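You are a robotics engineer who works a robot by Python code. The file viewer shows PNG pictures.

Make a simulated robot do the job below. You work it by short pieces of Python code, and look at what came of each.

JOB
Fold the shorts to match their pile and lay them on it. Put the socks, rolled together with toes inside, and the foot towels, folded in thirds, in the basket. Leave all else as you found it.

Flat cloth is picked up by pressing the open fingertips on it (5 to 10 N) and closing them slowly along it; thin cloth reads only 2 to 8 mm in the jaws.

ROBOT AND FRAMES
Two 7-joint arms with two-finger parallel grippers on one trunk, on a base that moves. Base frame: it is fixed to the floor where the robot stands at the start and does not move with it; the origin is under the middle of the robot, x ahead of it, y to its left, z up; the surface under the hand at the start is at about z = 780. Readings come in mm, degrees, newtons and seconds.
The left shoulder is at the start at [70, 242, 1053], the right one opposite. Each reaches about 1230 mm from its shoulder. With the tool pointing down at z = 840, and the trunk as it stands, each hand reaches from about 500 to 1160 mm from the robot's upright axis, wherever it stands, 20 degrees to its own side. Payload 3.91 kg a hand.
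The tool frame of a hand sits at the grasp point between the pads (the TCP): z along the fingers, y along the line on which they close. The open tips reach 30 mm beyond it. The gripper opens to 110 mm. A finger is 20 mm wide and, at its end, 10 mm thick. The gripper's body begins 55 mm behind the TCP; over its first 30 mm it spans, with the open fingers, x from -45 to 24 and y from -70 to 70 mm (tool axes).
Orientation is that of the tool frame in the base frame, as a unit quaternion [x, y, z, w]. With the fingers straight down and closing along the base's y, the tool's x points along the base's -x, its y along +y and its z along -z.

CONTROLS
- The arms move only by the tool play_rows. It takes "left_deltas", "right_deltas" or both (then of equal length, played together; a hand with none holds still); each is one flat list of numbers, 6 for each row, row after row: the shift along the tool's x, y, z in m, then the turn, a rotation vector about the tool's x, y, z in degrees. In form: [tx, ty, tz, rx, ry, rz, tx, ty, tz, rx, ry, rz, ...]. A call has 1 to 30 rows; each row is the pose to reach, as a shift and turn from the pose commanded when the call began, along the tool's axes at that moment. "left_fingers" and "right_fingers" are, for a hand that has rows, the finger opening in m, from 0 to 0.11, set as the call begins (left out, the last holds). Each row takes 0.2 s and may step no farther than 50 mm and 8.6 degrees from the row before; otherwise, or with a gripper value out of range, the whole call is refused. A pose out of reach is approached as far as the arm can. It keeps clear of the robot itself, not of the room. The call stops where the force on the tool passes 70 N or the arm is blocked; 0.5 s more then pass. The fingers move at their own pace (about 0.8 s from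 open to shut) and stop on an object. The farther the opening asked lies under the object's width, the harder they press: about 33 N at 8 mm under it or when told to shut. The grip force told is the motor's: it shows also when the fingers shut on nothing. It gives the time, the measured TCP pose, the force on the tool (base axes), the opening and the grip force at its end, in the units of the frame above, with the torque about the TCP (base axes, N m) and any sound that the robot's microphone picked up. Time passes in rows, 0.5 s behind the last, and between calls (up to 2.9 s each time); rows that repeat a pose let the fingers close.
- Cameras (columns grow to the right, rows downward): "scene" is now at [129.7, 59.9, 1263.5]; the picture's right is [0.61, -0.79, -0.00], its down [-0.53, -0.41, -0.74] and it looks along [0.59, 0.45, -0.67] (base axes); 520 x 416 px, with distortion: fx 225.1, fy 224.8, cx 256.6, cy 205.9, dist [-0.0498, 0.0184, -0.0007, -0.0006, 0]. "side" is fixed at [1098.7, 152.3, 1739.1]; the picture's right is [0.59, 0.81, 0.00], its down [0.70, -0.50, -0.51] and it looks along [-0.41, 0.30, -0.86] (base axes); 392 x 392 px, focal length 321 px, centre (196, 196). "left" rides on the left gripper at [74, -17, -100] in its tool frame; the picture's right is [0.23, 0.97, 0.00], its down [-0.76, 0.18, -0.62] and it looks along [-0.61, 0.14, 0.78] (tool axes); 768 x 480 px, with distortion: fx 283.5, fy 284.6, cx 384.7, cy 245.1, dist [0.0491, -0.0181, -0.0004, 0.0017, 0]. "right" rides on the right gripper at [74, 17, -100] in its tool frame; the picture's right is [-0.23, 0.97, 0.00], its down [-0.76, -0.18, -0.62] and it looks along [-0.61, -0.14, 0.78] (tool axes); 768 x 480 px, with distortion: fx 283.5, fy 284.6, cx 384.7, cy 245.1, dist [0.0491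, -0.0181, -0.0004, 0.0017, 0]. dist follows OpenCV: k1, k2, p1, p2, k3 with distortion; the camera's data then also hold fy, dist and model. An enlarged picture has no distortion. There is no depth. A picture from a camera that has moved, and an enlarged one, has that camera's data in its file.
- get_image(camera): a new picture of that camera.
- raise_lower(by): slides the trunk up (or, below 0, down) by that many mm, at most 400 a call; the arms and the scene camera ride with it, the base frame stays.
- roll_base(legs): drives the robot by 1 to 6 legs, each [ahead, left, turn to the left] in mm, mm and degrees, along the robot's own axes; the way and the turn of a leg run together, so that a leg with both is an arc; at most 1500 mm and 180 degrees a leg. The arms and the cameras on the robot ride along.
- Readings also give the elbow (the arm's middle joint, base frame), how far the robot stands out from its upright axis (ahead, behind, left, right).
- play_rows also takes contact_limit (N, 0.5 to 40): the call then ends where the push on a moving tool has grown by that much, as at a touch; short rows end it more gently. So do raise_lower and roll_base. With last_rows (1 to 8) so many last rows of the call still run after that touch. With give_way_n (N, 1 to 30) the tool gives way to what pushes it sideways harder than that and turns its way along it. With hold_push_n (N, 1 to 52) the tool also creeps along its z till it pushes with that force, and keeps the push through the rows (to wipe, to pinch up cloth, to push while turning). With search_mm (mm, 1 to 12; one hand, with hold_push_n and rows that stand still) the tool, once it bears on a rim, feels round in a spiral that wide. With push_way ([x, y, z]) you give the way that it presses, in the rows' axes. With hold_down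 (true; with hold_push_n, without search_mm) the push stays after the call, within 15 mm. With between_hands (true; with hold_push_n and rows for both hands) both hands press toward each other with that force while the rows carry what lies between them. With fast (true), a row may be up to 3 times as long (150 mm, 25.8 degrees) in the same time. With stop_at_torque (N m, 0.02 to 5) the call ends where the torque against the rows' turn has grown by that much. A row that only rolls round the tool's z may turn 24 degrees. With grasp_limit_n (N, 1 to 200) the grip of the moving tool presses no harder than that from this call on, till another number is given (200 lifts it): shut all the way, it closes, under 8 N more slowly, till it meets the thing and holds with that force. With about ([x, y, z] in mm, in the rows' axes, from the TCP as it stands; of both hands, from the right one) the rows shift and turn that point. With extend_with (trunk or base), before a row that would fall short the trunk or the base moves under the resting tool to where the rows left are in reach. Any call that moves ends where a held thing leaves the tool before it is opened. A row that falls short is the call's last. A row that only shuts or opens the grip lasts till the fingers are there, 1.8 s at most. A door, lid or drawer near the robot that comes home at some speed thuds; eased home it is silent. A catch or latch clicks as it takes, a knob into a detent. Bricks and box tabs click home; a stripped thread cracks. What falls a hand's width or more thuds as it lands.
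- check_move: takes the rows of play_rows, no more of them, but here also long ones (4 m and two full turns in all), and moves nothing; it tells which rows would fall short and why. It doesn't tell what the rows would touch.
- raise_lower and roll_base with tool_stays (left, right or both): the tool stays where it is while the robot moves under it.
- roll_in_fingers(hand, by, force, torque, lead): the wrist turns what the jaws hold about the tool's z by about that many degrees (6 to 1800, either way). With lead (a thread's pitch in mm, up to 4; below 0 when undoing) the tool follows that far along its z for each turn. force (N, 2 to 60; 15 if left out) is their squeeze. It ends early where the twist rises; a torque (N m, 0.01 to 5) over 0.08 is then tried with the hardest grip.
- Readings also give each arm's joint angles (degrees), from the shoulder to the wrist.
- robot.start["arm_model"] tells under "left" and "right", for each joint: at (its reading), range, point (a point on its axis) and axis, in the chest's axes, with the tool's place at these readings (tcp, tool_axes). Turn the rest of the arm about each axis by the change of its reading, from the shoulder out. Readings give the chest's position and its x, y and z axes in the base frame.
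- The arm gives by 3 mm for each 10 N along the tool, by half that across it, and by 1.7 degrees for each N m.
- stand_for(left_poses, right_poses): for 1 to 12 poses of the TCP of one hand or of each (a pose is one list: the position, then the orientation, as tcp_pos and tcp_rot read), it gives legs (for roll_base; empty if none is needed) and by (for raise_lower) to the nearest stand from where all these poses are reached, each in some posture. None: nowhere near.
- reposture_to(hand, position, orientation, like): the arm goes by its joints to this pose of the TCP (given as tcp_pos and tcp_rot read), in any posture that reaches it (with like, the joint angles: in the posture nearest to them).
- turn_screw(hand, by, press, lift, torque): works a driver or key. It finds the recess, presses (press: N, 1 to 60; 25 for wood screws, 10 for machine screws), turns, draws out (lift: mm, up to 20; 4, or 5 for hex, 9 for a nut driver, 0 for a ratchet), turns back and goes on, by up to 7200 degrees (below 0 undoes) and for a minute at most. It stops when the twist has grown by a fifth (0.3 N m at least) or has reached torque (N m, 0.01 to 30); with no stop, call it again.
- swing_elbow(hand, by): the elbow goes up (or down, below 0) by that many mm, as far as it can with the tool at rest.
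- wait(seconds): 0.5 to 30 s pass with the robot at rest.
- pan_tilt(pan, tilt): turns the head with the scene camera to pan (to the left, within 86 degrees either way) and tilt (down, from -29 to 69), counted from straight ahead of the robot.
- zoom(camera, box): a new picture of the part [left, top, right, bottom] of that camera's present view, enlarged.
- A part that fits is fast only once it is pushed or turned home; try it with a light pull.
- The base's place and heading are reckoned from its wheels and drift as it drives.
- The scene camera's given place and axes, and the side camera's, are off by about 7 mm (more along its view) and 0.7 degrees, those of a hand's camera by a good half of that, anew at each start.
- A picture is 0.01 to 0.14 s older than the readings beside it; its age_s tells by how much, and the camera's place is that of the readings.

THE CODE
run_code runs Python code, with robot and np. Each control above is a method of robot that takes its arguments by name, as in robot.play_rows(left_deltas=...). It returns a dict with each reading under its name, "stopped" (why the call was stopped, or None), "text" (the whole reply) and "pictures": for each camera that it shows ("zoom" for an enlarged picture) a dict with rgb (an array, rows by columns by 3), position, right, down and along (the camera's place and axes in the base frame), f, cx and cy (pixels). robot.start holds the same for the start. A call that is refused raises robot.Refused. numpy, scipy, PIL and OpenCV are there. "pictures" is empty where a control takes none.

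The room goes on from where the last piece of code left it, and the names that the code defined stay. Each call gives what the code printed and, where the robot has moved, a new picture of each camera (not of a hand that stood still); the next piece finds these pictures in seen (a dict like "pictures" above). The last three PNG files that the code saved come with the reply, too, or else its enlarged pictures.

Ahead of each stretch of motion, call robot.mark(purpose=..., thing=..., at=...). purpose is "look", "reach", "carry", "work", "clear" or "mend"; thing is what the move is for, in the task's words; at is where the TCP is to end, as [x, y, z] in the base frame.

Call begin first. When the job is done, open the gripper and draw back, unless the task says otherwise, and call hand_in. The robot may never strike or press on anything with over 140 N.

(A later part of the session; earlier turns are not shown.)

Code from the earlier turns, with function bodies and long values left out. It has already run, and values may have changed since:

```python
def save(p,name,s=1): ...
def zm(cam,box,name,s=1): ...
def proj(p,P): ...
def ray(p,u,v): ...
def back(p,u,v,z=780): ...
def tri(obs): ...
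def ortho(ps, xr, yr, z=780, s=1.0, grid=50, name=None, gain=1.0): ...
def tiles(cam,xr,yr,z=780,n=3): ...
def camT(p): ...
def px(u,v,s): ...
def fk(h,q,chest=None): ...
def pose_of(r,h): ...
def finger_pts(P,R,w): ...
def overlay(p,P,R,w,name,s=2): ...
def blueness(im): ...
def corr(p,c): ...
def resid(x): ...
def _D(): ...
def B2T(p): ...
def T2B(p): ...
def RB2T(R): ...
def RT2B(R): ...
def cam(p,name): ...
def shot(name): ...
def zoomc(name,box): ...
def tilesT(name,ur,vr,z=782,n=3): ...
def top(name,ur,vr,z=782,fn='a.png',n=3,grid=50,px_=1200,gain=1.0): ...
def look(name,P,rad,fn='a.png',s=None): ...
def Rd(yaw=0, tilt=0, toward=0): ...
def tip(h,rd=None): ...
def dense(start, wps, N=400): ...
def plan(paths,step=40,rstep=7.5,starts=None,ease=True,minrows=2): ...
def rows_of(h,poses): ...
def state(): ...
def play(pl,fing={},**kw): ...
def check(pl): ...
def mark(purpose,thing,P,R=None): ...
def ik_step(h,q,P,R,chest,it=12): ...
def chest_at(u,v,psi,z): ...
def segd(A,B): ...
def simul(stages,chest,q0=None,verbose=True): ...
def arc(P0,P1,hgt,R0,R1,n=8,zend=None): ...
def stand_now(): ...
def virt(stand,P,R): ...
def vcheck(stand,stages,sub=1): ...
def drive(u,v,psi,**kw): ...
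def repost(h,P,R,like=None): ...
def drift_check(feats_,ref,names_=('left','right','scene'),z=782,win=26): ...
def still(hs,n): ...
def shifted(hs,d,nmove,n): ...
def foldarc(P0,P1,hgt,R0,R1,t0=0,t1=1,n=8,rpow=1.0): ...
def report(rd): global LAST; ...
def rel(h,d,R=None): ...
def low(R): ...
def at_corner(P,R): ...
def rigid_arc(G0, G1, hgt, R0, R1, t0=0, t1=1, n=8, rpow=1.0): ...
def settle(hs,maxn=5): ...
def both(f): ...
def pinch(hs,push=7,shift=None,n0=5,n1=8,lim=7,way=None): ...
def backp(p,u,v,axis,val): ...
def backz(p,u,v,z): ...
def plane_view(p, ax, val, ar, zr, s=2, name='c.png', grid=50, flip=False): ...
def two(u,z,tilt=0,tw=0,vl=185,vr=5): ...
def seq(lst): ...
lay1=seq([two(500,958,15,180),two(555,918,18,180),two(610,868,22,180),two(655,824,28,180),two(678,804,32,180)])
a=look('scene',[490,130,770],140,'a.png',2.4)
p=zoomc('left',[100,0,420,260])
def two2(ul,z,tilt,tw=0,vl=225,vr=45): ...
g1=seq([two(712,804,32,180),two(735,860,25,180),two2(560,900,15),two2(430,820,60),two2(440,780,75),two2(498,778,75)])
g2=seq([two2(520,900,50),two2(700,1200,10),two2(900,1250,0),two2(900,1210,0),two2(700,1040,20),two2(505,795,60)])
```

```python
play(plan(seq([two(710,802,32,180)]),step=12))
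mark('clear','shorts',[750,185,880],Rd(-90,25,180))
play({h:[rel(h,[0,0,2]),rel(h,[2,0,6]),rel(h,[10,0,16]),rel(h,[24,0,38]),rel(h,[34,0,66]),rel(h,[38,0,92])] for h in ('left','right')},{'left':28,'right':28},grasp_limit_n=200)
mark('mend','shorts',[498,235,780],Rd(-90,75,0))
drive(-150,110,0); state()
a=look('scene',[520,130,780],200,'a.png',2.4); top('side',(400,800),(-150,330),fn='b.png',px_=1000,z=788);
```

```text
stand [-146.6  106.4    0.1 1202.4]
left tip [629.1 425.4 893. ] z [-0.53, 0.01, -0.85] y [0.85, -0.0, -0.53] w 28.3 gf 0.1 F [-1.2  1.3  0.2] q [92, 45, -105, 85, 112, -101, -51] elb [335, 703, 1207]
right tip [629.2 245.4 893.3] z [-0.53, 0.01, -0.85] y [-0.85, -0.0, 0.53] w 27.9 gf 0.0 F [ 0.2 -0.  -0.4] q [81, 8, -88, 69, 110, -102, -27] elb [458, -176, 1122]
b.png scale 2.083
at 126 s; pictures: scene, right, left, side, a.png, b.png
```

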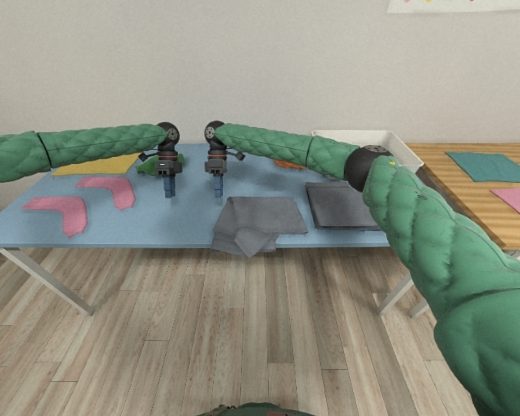

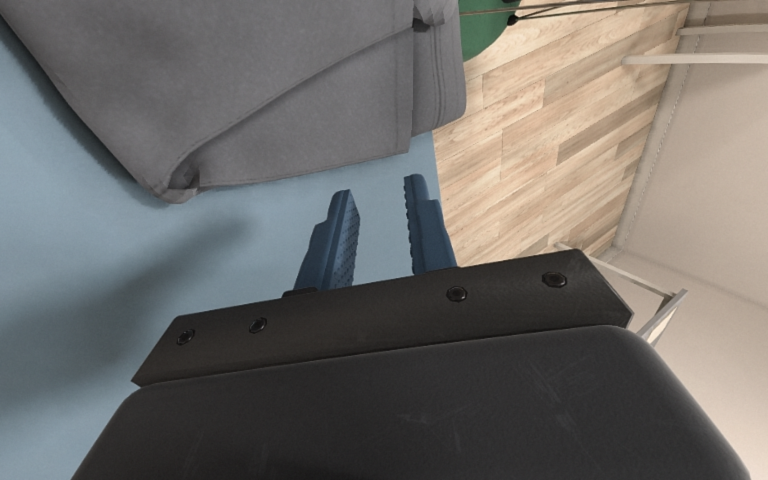

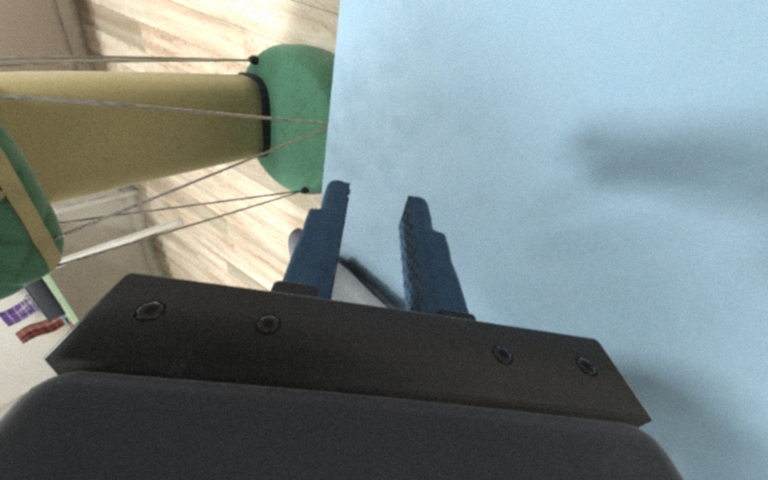

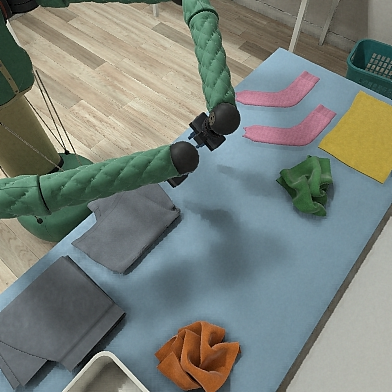

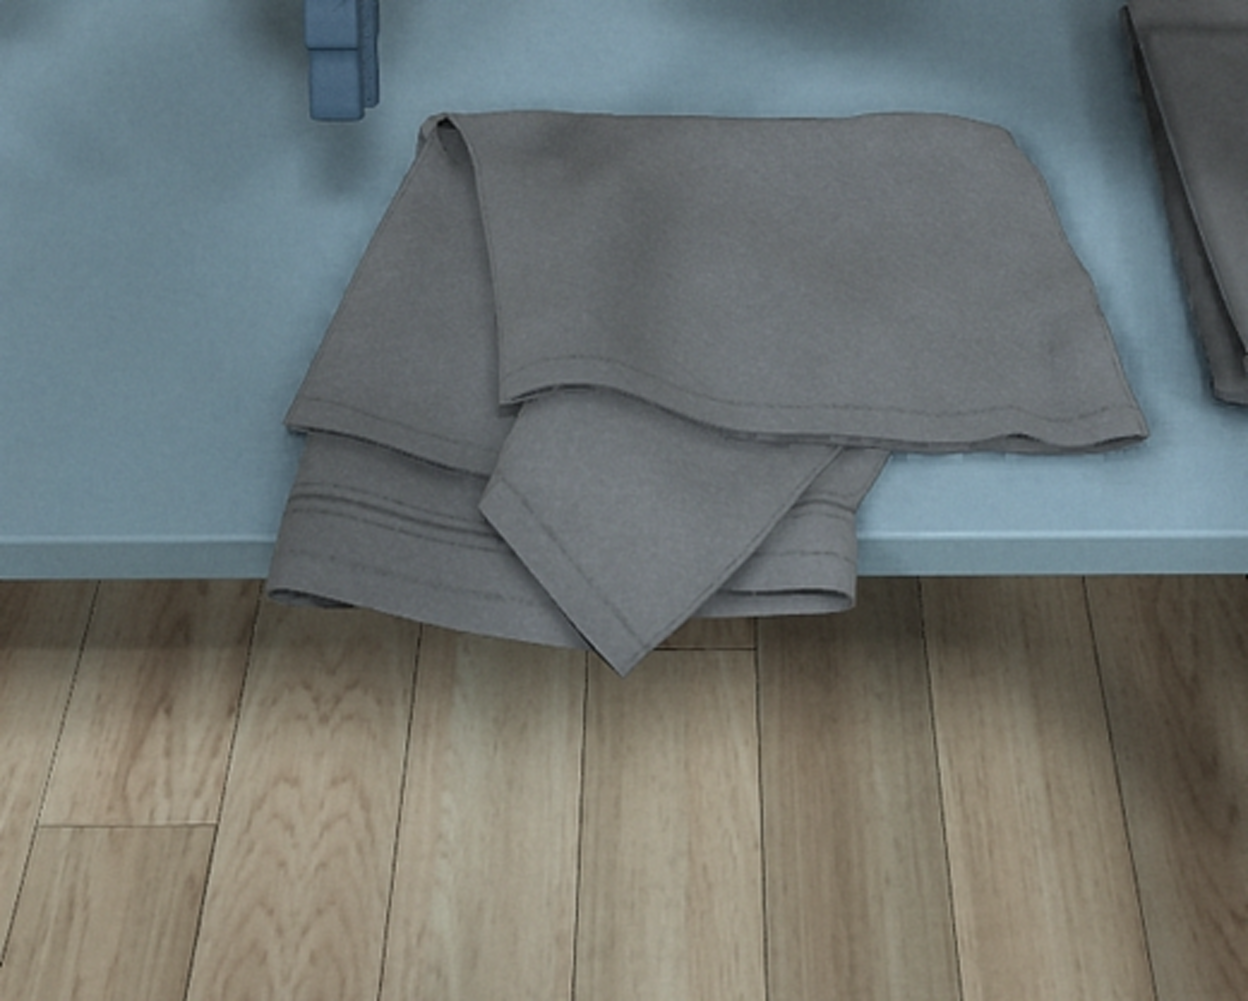

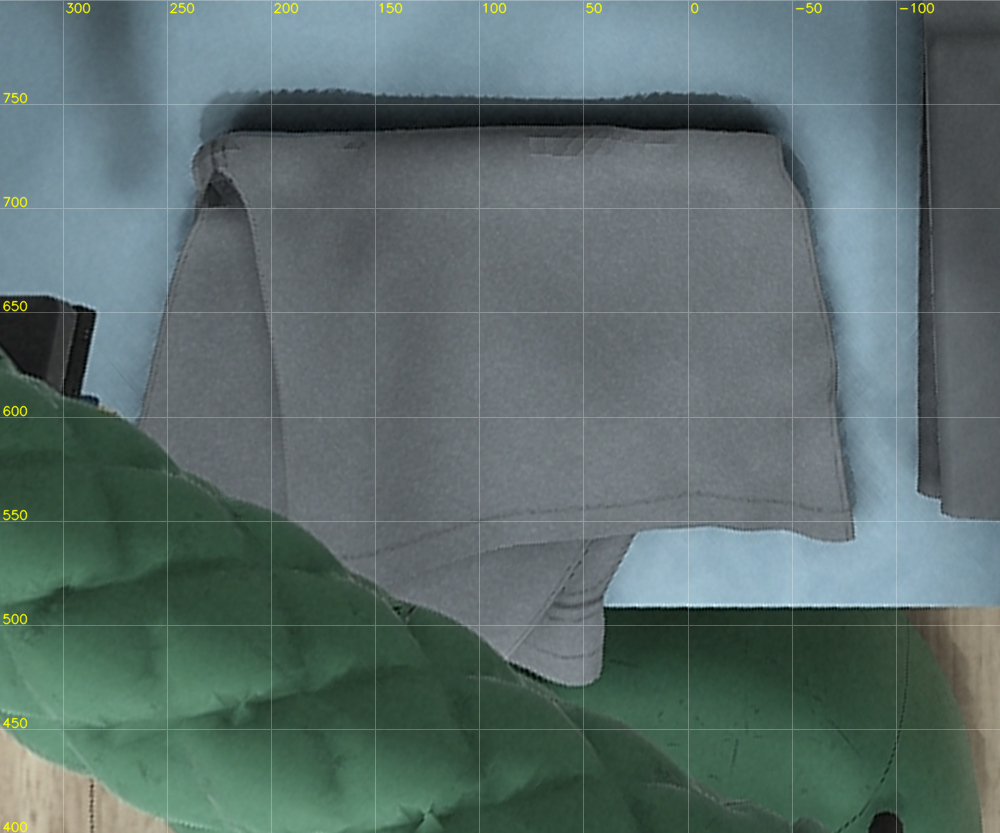

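```python
for nm,(u,v) in dict(flapend=(853,600),loop=(268,595),bandmid=(560,645),legc=(625,677),edge=(1000,535),edgeL=(100,538)).items():
    print(nm,[backz(a,u,v,z) for z in (770,781,795)])
ortho(shot('right'),(400,800),(-50,330),z=790,s=2.2,name='c.png')
g1=seq([two2(520,900,10,vl=300,vr=120),two2(440,830,60,vl=240,vr=62),two2(445,798,75,vl=232,vr=56),two2(501,786,75,vl=232,vr=56)])
g2=seq([two2(530,900,60,vl=245,vr=69),two2(700,1120,35,vl=300,vr=124),two2(930,1265,40,vl=330,vr=154),two2(975,1225,45,vl=330,vr=154),two2(760,1060,45,vl=330,vr=154),two2(505,792,75,vl=330,vr=154)])
check({h:g1[h]+g2[h] for h in g1});
simul([('g1',g1),('g2',g2)],chest_at(*stand_now()));
```

```text
flapend [array([477.9,  42.4, 770. ]), array([469.9,  43.5, 781. ]), array([459.7,  44.8, 795. ])]
loop [array([481.2, 271.2, 770. ]), array([473.2, 268.4, 781. ]), array([463. , 264.8, 795. ])]
bandmid [array([457.5, 155.8, 770. ]), array([449.8, 154.9, 781. ]), array([440.1, 153.8, 795. ])]
legc [array([443. , 130.6, 770. ]), array([435.6, 130.2, 781. ]), array([426.2, 129.6, 795. ])]
edge [array([509.3, -18.5, 770. ]), array([500.7, -16.4, 781. ]), array([489.9, -13.7, 795. ])]
edgeL [array([509.4, 342.9, 770. ]), array([500.9, 338.9, 781. ]), array([490. , 333.8, 795. ])]
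check: every row is in reach
g1 rows 17 err {'left': 0, 'right': 0} gap 176 elbz 963 {'left': [59, 45, -106, 128, -27, -87, 14], 'right': [65, 35, -112, 125, -22, -95, 17]}
g2 rows 37 err {'left': 0, 'right': 0} gap 176 elbz 987 {'left': [56, 58, -102, 129, -29, -76, 15], 'right': [66, 23, -111, 120, -16, -100, 17]}
at 126 s; pictures: scene, side, c.png
```

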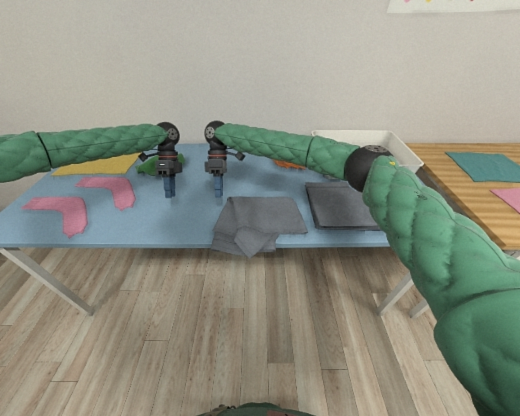

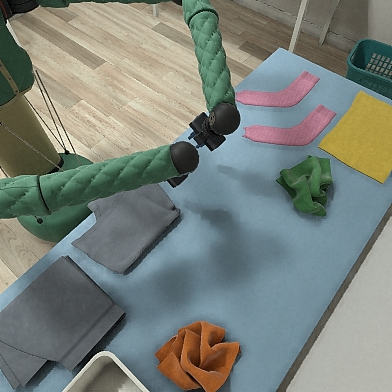

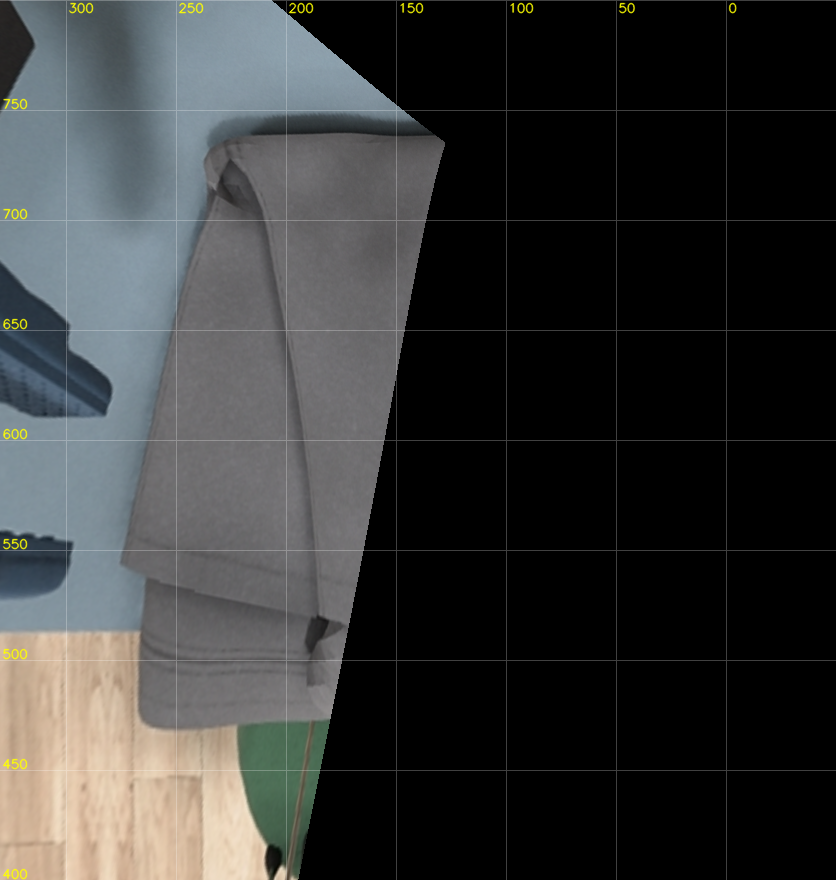

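```python
g1=seq([two2(520,900,10,vl=300,vr=120),two2(435,830,60,vl=248,vr=64),two2(440,797,78,vl=240,vr=57),two2(462,790,78,vl=240,vr=57)])
play(plan(g1),{'left':60,'right':60}); state()
look('left',[490,240,785],80,'a.png'); look('right',[490,57,785],80,'b.png');
```

```text
left tip [460.2 242.6 790.2] z [0.98, -0.0, -0.21] y [0.21, 0.01, 0.98] w 60.3 gf 0.1 F [2.5 1.9 1. ] q [69, 44, -121, 132, -30, -96, 22] elb [304, 698, 1036]
right tip [461.   59.1 790.6] z [0.98, -0.0, -0.21] y [-0.21, 0.0, -0.98] w 59.8 gf 0.1 F [-1.3 -0.5 -0.6] q [70, 31, -121, 129, -24, -104, 22] elb [366, -391, 1019]
at 131 s; pictures: scene, right, left, side, a.png, b.png
```

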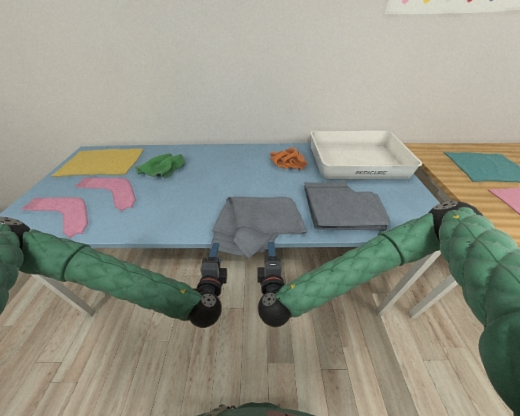

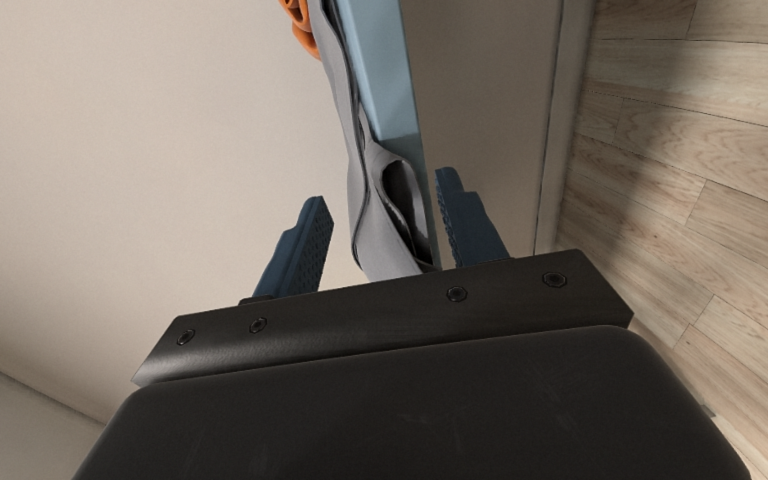

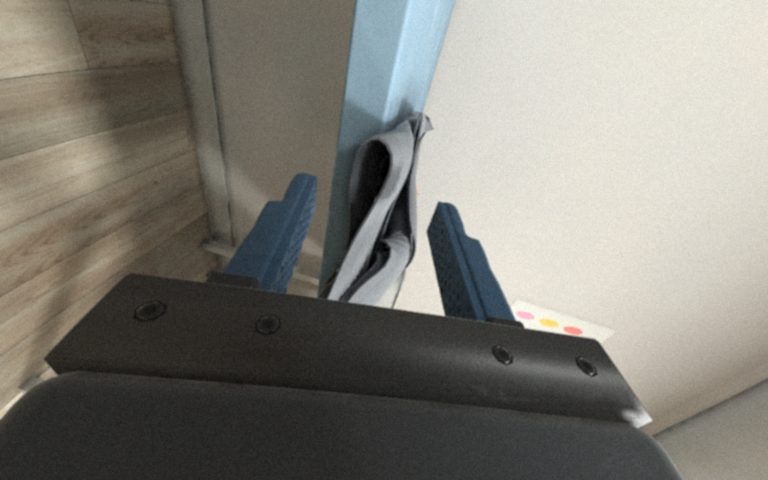

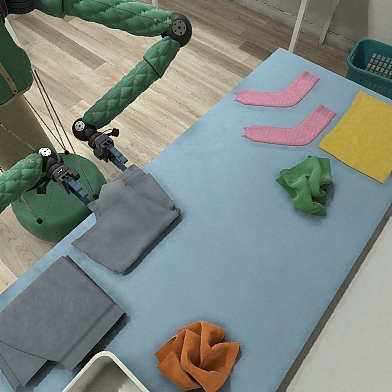

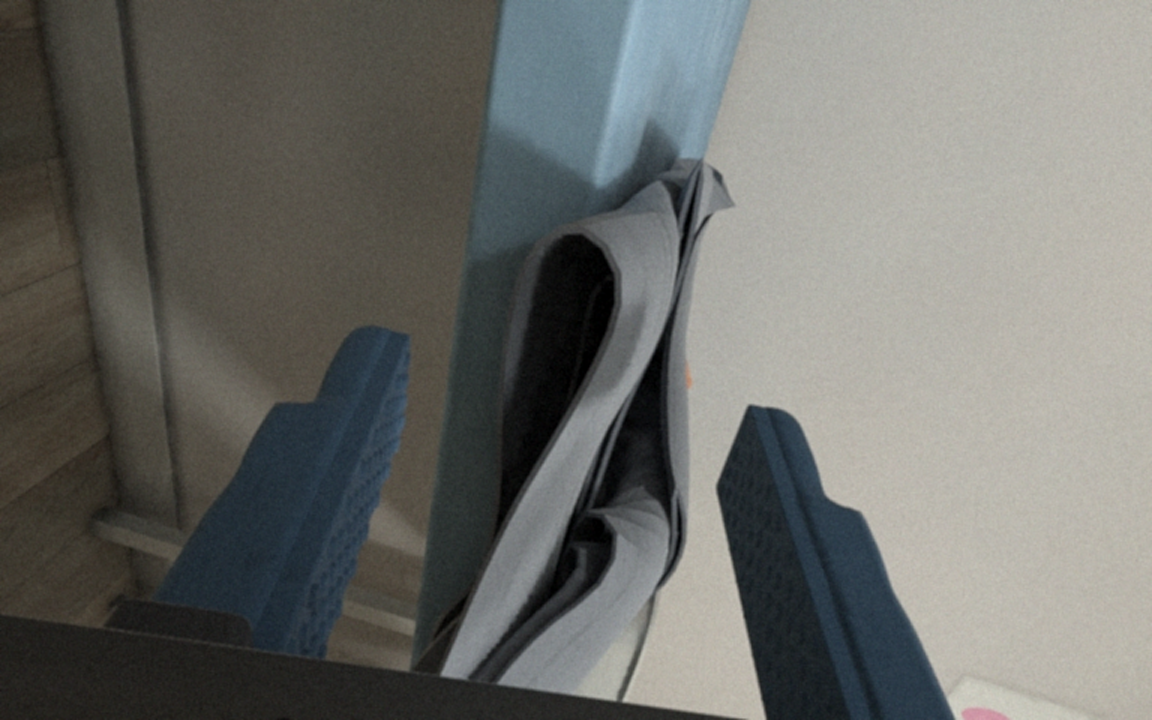

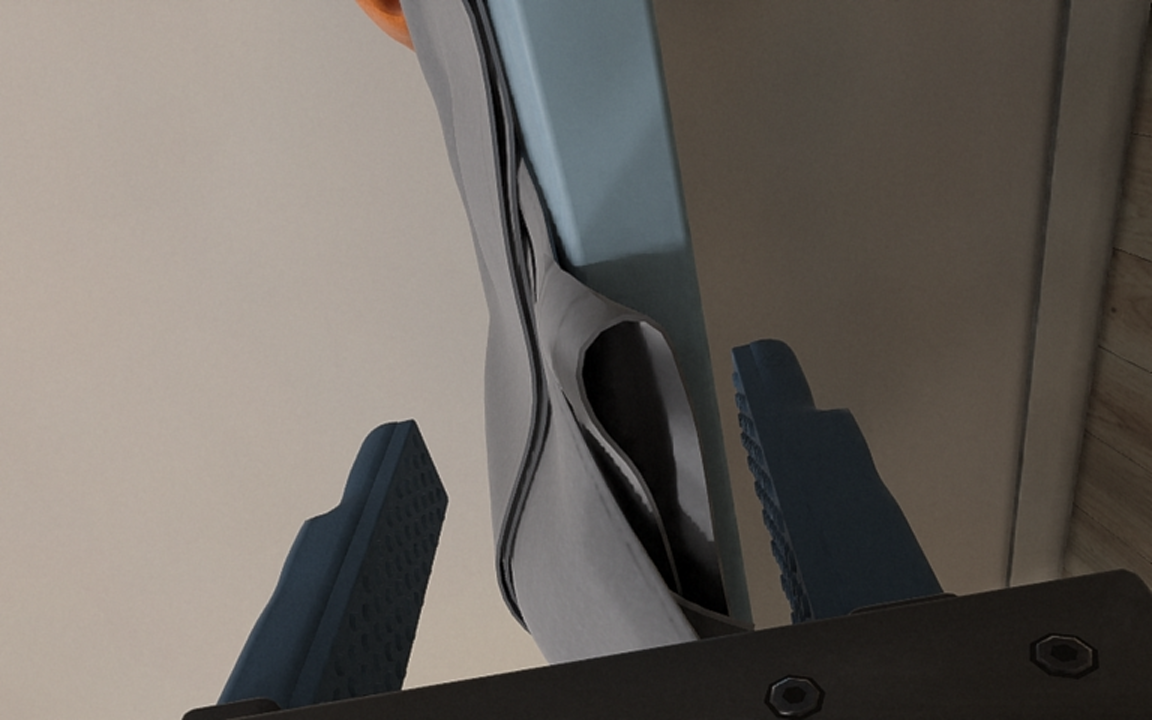

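```python
play(plan(seq([two2(475,782,78,vl=240,vr=56),two2(499,781,78,vl=240,vr=56)]),step=14))
play(still(['left','right'],5),{'left':0,'right':0},grasp_limit_n=200); state()
look('left',[490,240,785],80,'a.png'); look('right',[490,57,785],80,'b.png'); look('scene',[500,150,785],170,'c.png');
```

```text
left tip [500.  239.8 783.1] z [0.98, -0.0, -0.2] y [0.2, -0.0, 0.98] w 5.0 gf 32.5 F [3.5 1.5 7.4] q [69, 43, -119, 128, -28, -93, 23] elb [309, 694, 1039]
right tip [498.8  56.5 781.3] z [0.98, -0.0, -0.21] y [-0.21, -0.0, -0.98] w 3.1 gf 32.8 F [-0.8 -0.9  2.1] q [68, 33, -116, 125, -25, -98, 20] elb [352, -406, 1007]
at 134 s; pictures: scene, right, left, side, a.png, b.png, c.png
```

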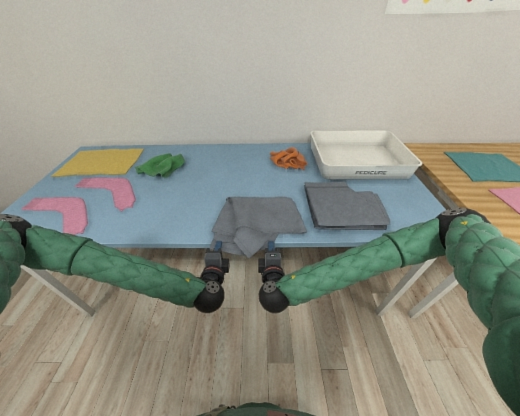

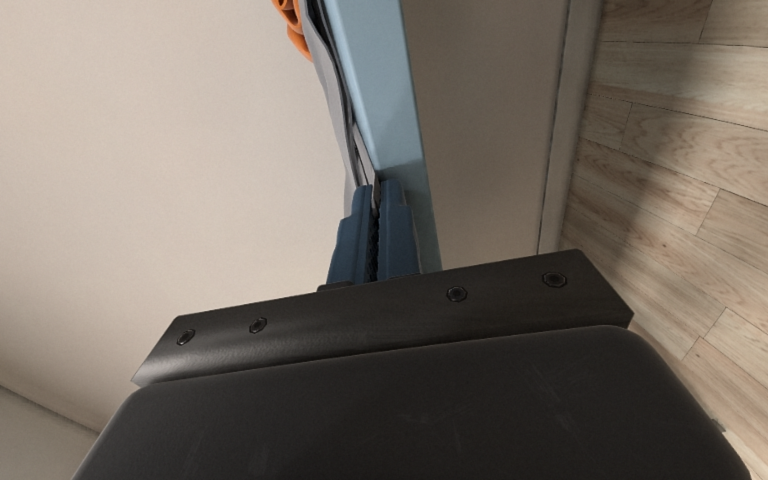

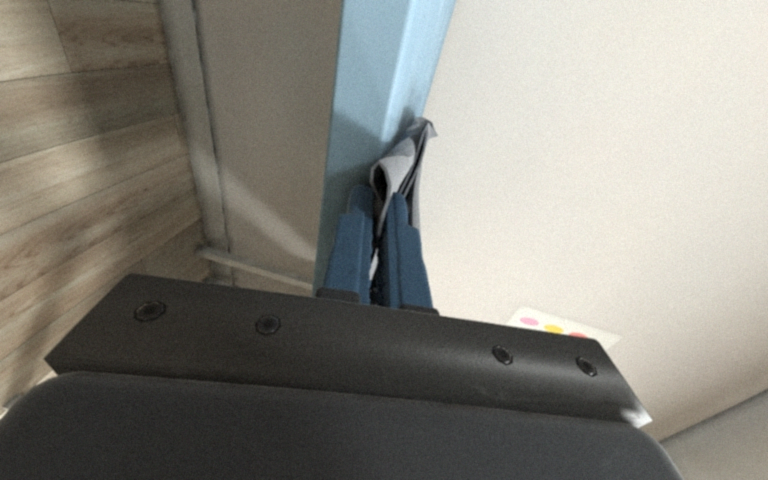

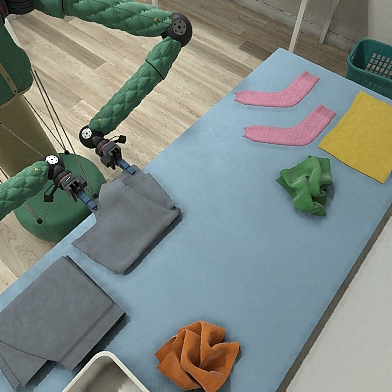

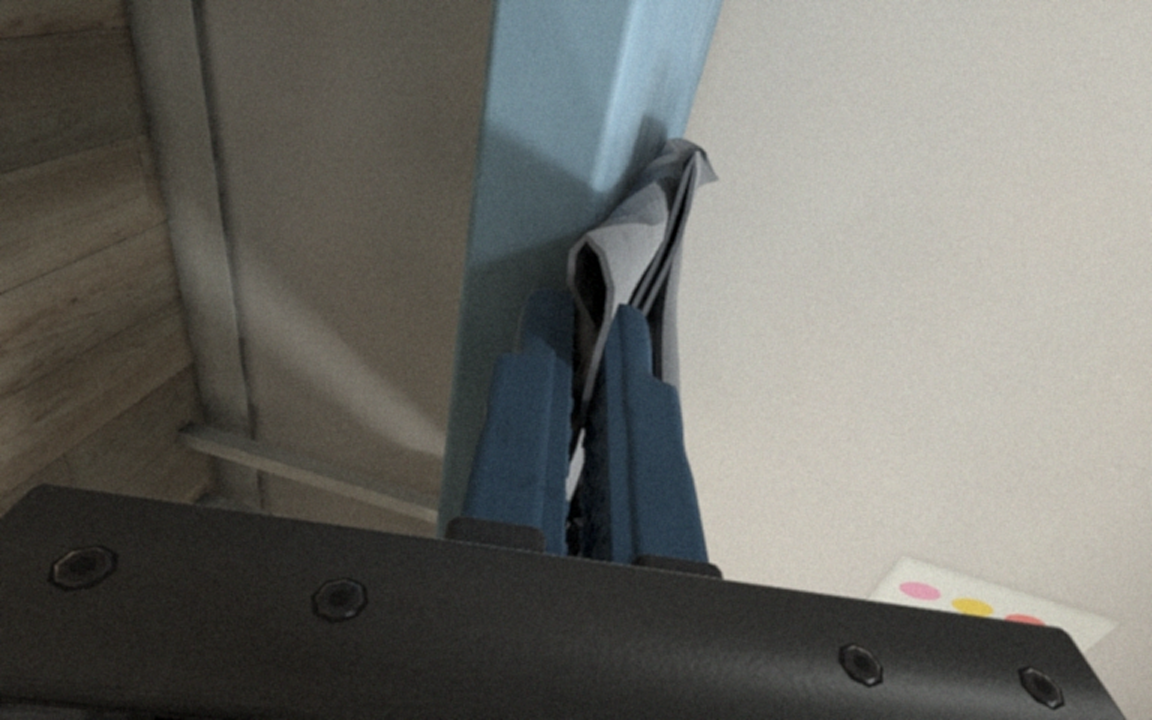

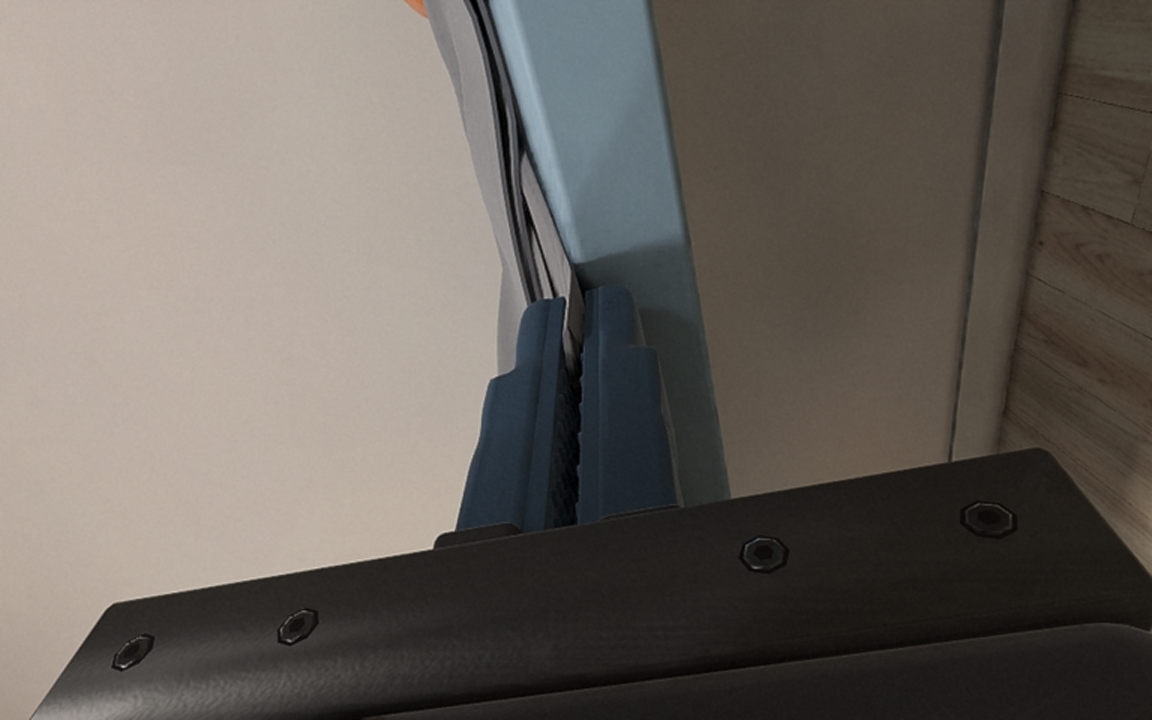

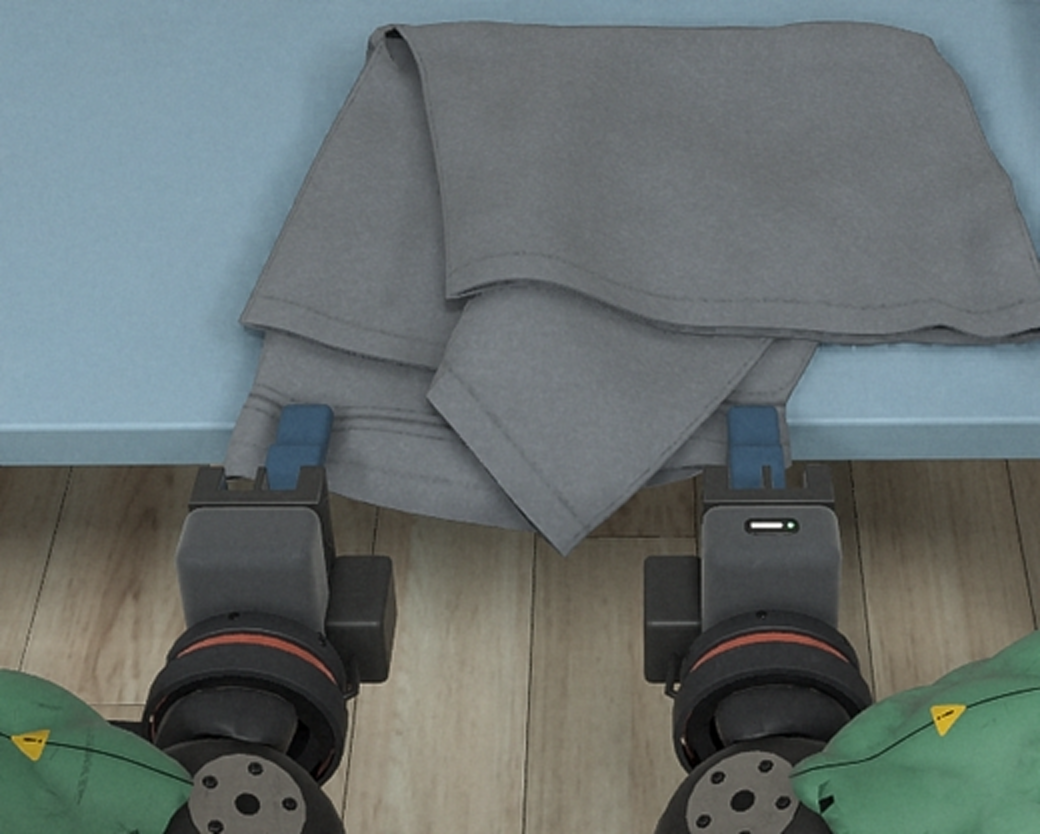

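```python
def two3(u,z,tilt,dv=0,tw=0): return two2(u,z,tilt,tw,vl=240+dv,vr=57+dv)
mark('mend','shorts',[505,330,792],Rd(-90,75,0))
play(plan(seq([two3(498,830,72),two3(560,960,45,15),two3(660,1130,20,50),two3(760,1270,15,80)]),step=36)); report(robot.wait(seconds=0.5)); state()
a=look('scene',[760,230,1030],300,'a.png',2.2); b=look('side',[760,230,1000],260,'b.png',2.8)
```

```text
left tip [ 763.   319.4 1265.6] z [0.26, 0.01, -0.97] y [0.97, 0.0, 0.26] w 4.5 gf 33.7 F [ 0.8 -0.4 -1.5] q [111, 38, -90, 85, 94, -94, -43] elb [343, 654, 1362]
right tip [ 761.1  136.7 1269.6] z [0.25, 0.0, -0.97] y [-0.97, -0.0, -0.25] w 3.1 gf 33.1 F [-0.8 -0.6 -1.5] q [102, 17, -77, 77, 84, -101, -31] elb [436, -265, 1324]
at 139 s; pictures: scene, right, left, side, a.png, b.png
```

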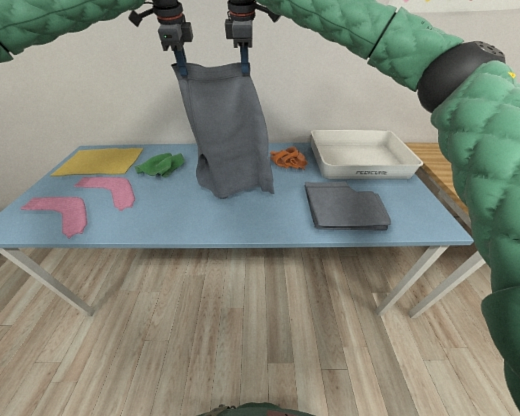

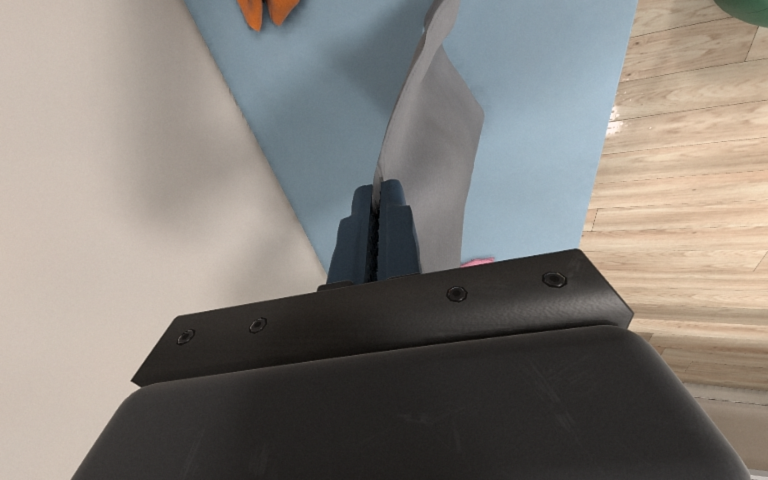

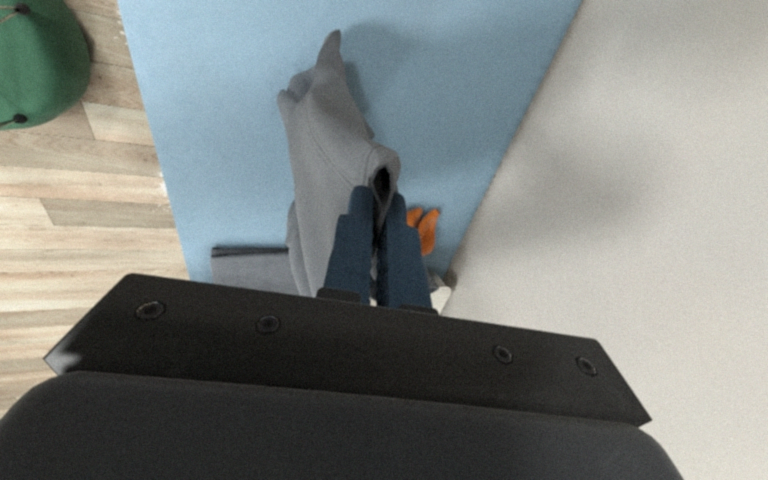

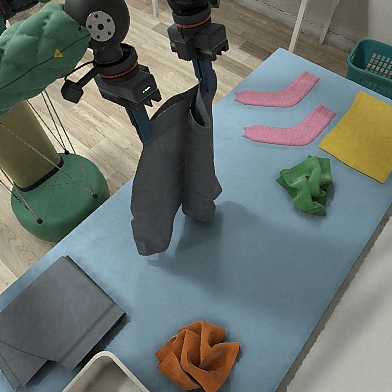

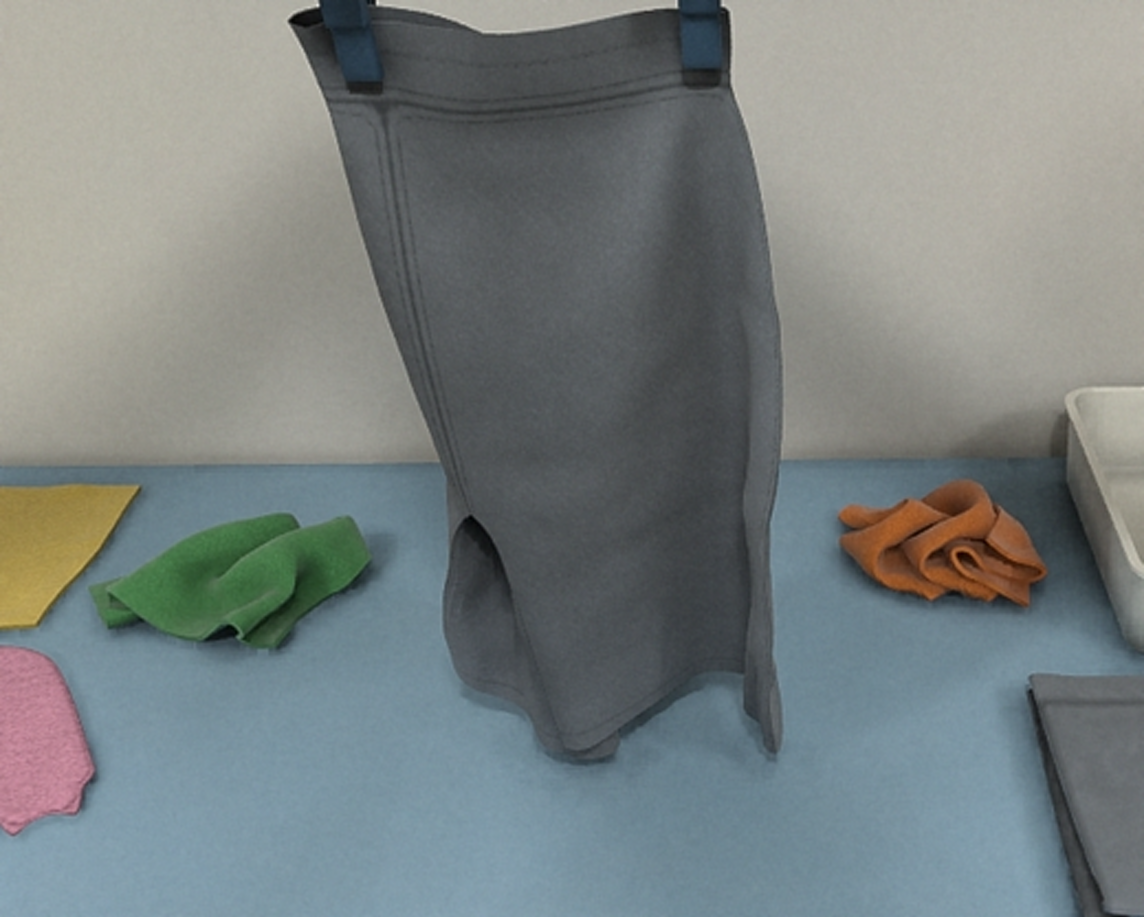

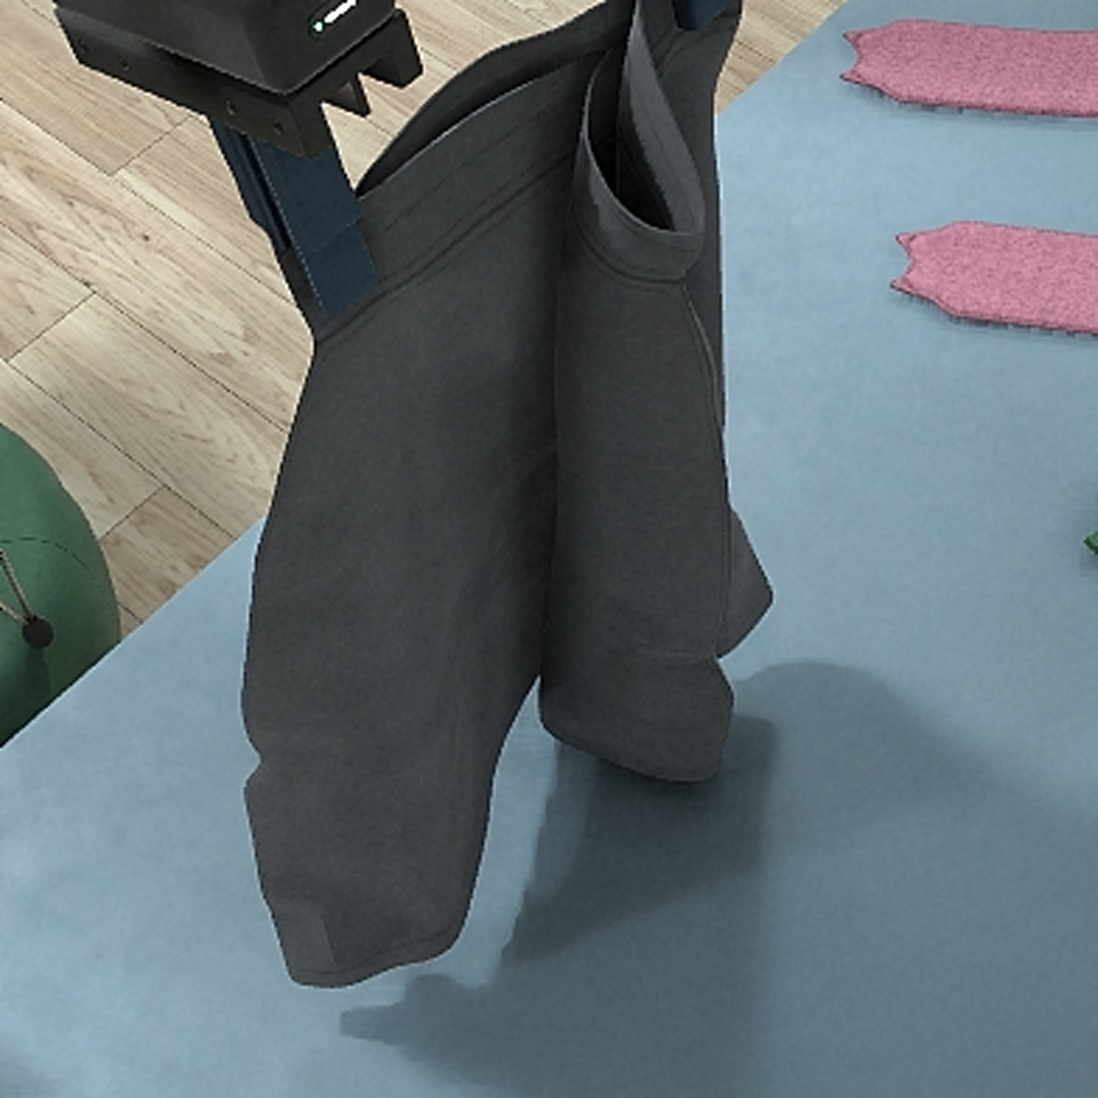

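```python
g2a=seq([two3(900,1272,35,110),two3(1035,1262,50,120)])
g2b=seq([two3(1025,1228,50,120),two3(870,1146,50,120),two3(700,1025,55,120),two3(560,880,68,120),two3(506,818,76,120),two3(498,786,78,120)])
rd=check({h:g2a[h]+g2b[h] for h in g2a})
if 'every row' in rd['text']:
    play(plan(g2a,step=25)); play(plan(g2b,step=26)); state()
    a=look('scene',[720,260,785],300,'a.png',2.2); top('side',(430,1050),(-20,560),fn='b.png',px_=1000,z=786);
```

```text
check: every row is in reach
left tip [497.7 359.8 786.2] z [0.98, 0.0, -0.21] y [0.21, 0.0, 0.98] w 4.3 gf 32.8 F [3.1 2.  2. ] q [62, 60, -111, 130, -35, -78, 21] elb [182, 800, 1051]
right tip [499.3 177.2 785.2] z [0.98, -0.01, -0.21] y [-0.21, -0.0, -0.98] w 3.1 gf 33.1 F [-1.3 -0.8 -0.3] q [73, 17, -120, 118, -14, -106, 25] elb [421, -263, 1028]
b.png scale 1.613
at 155 s; pictures: scene, right, left, side, a.png, b.png
```

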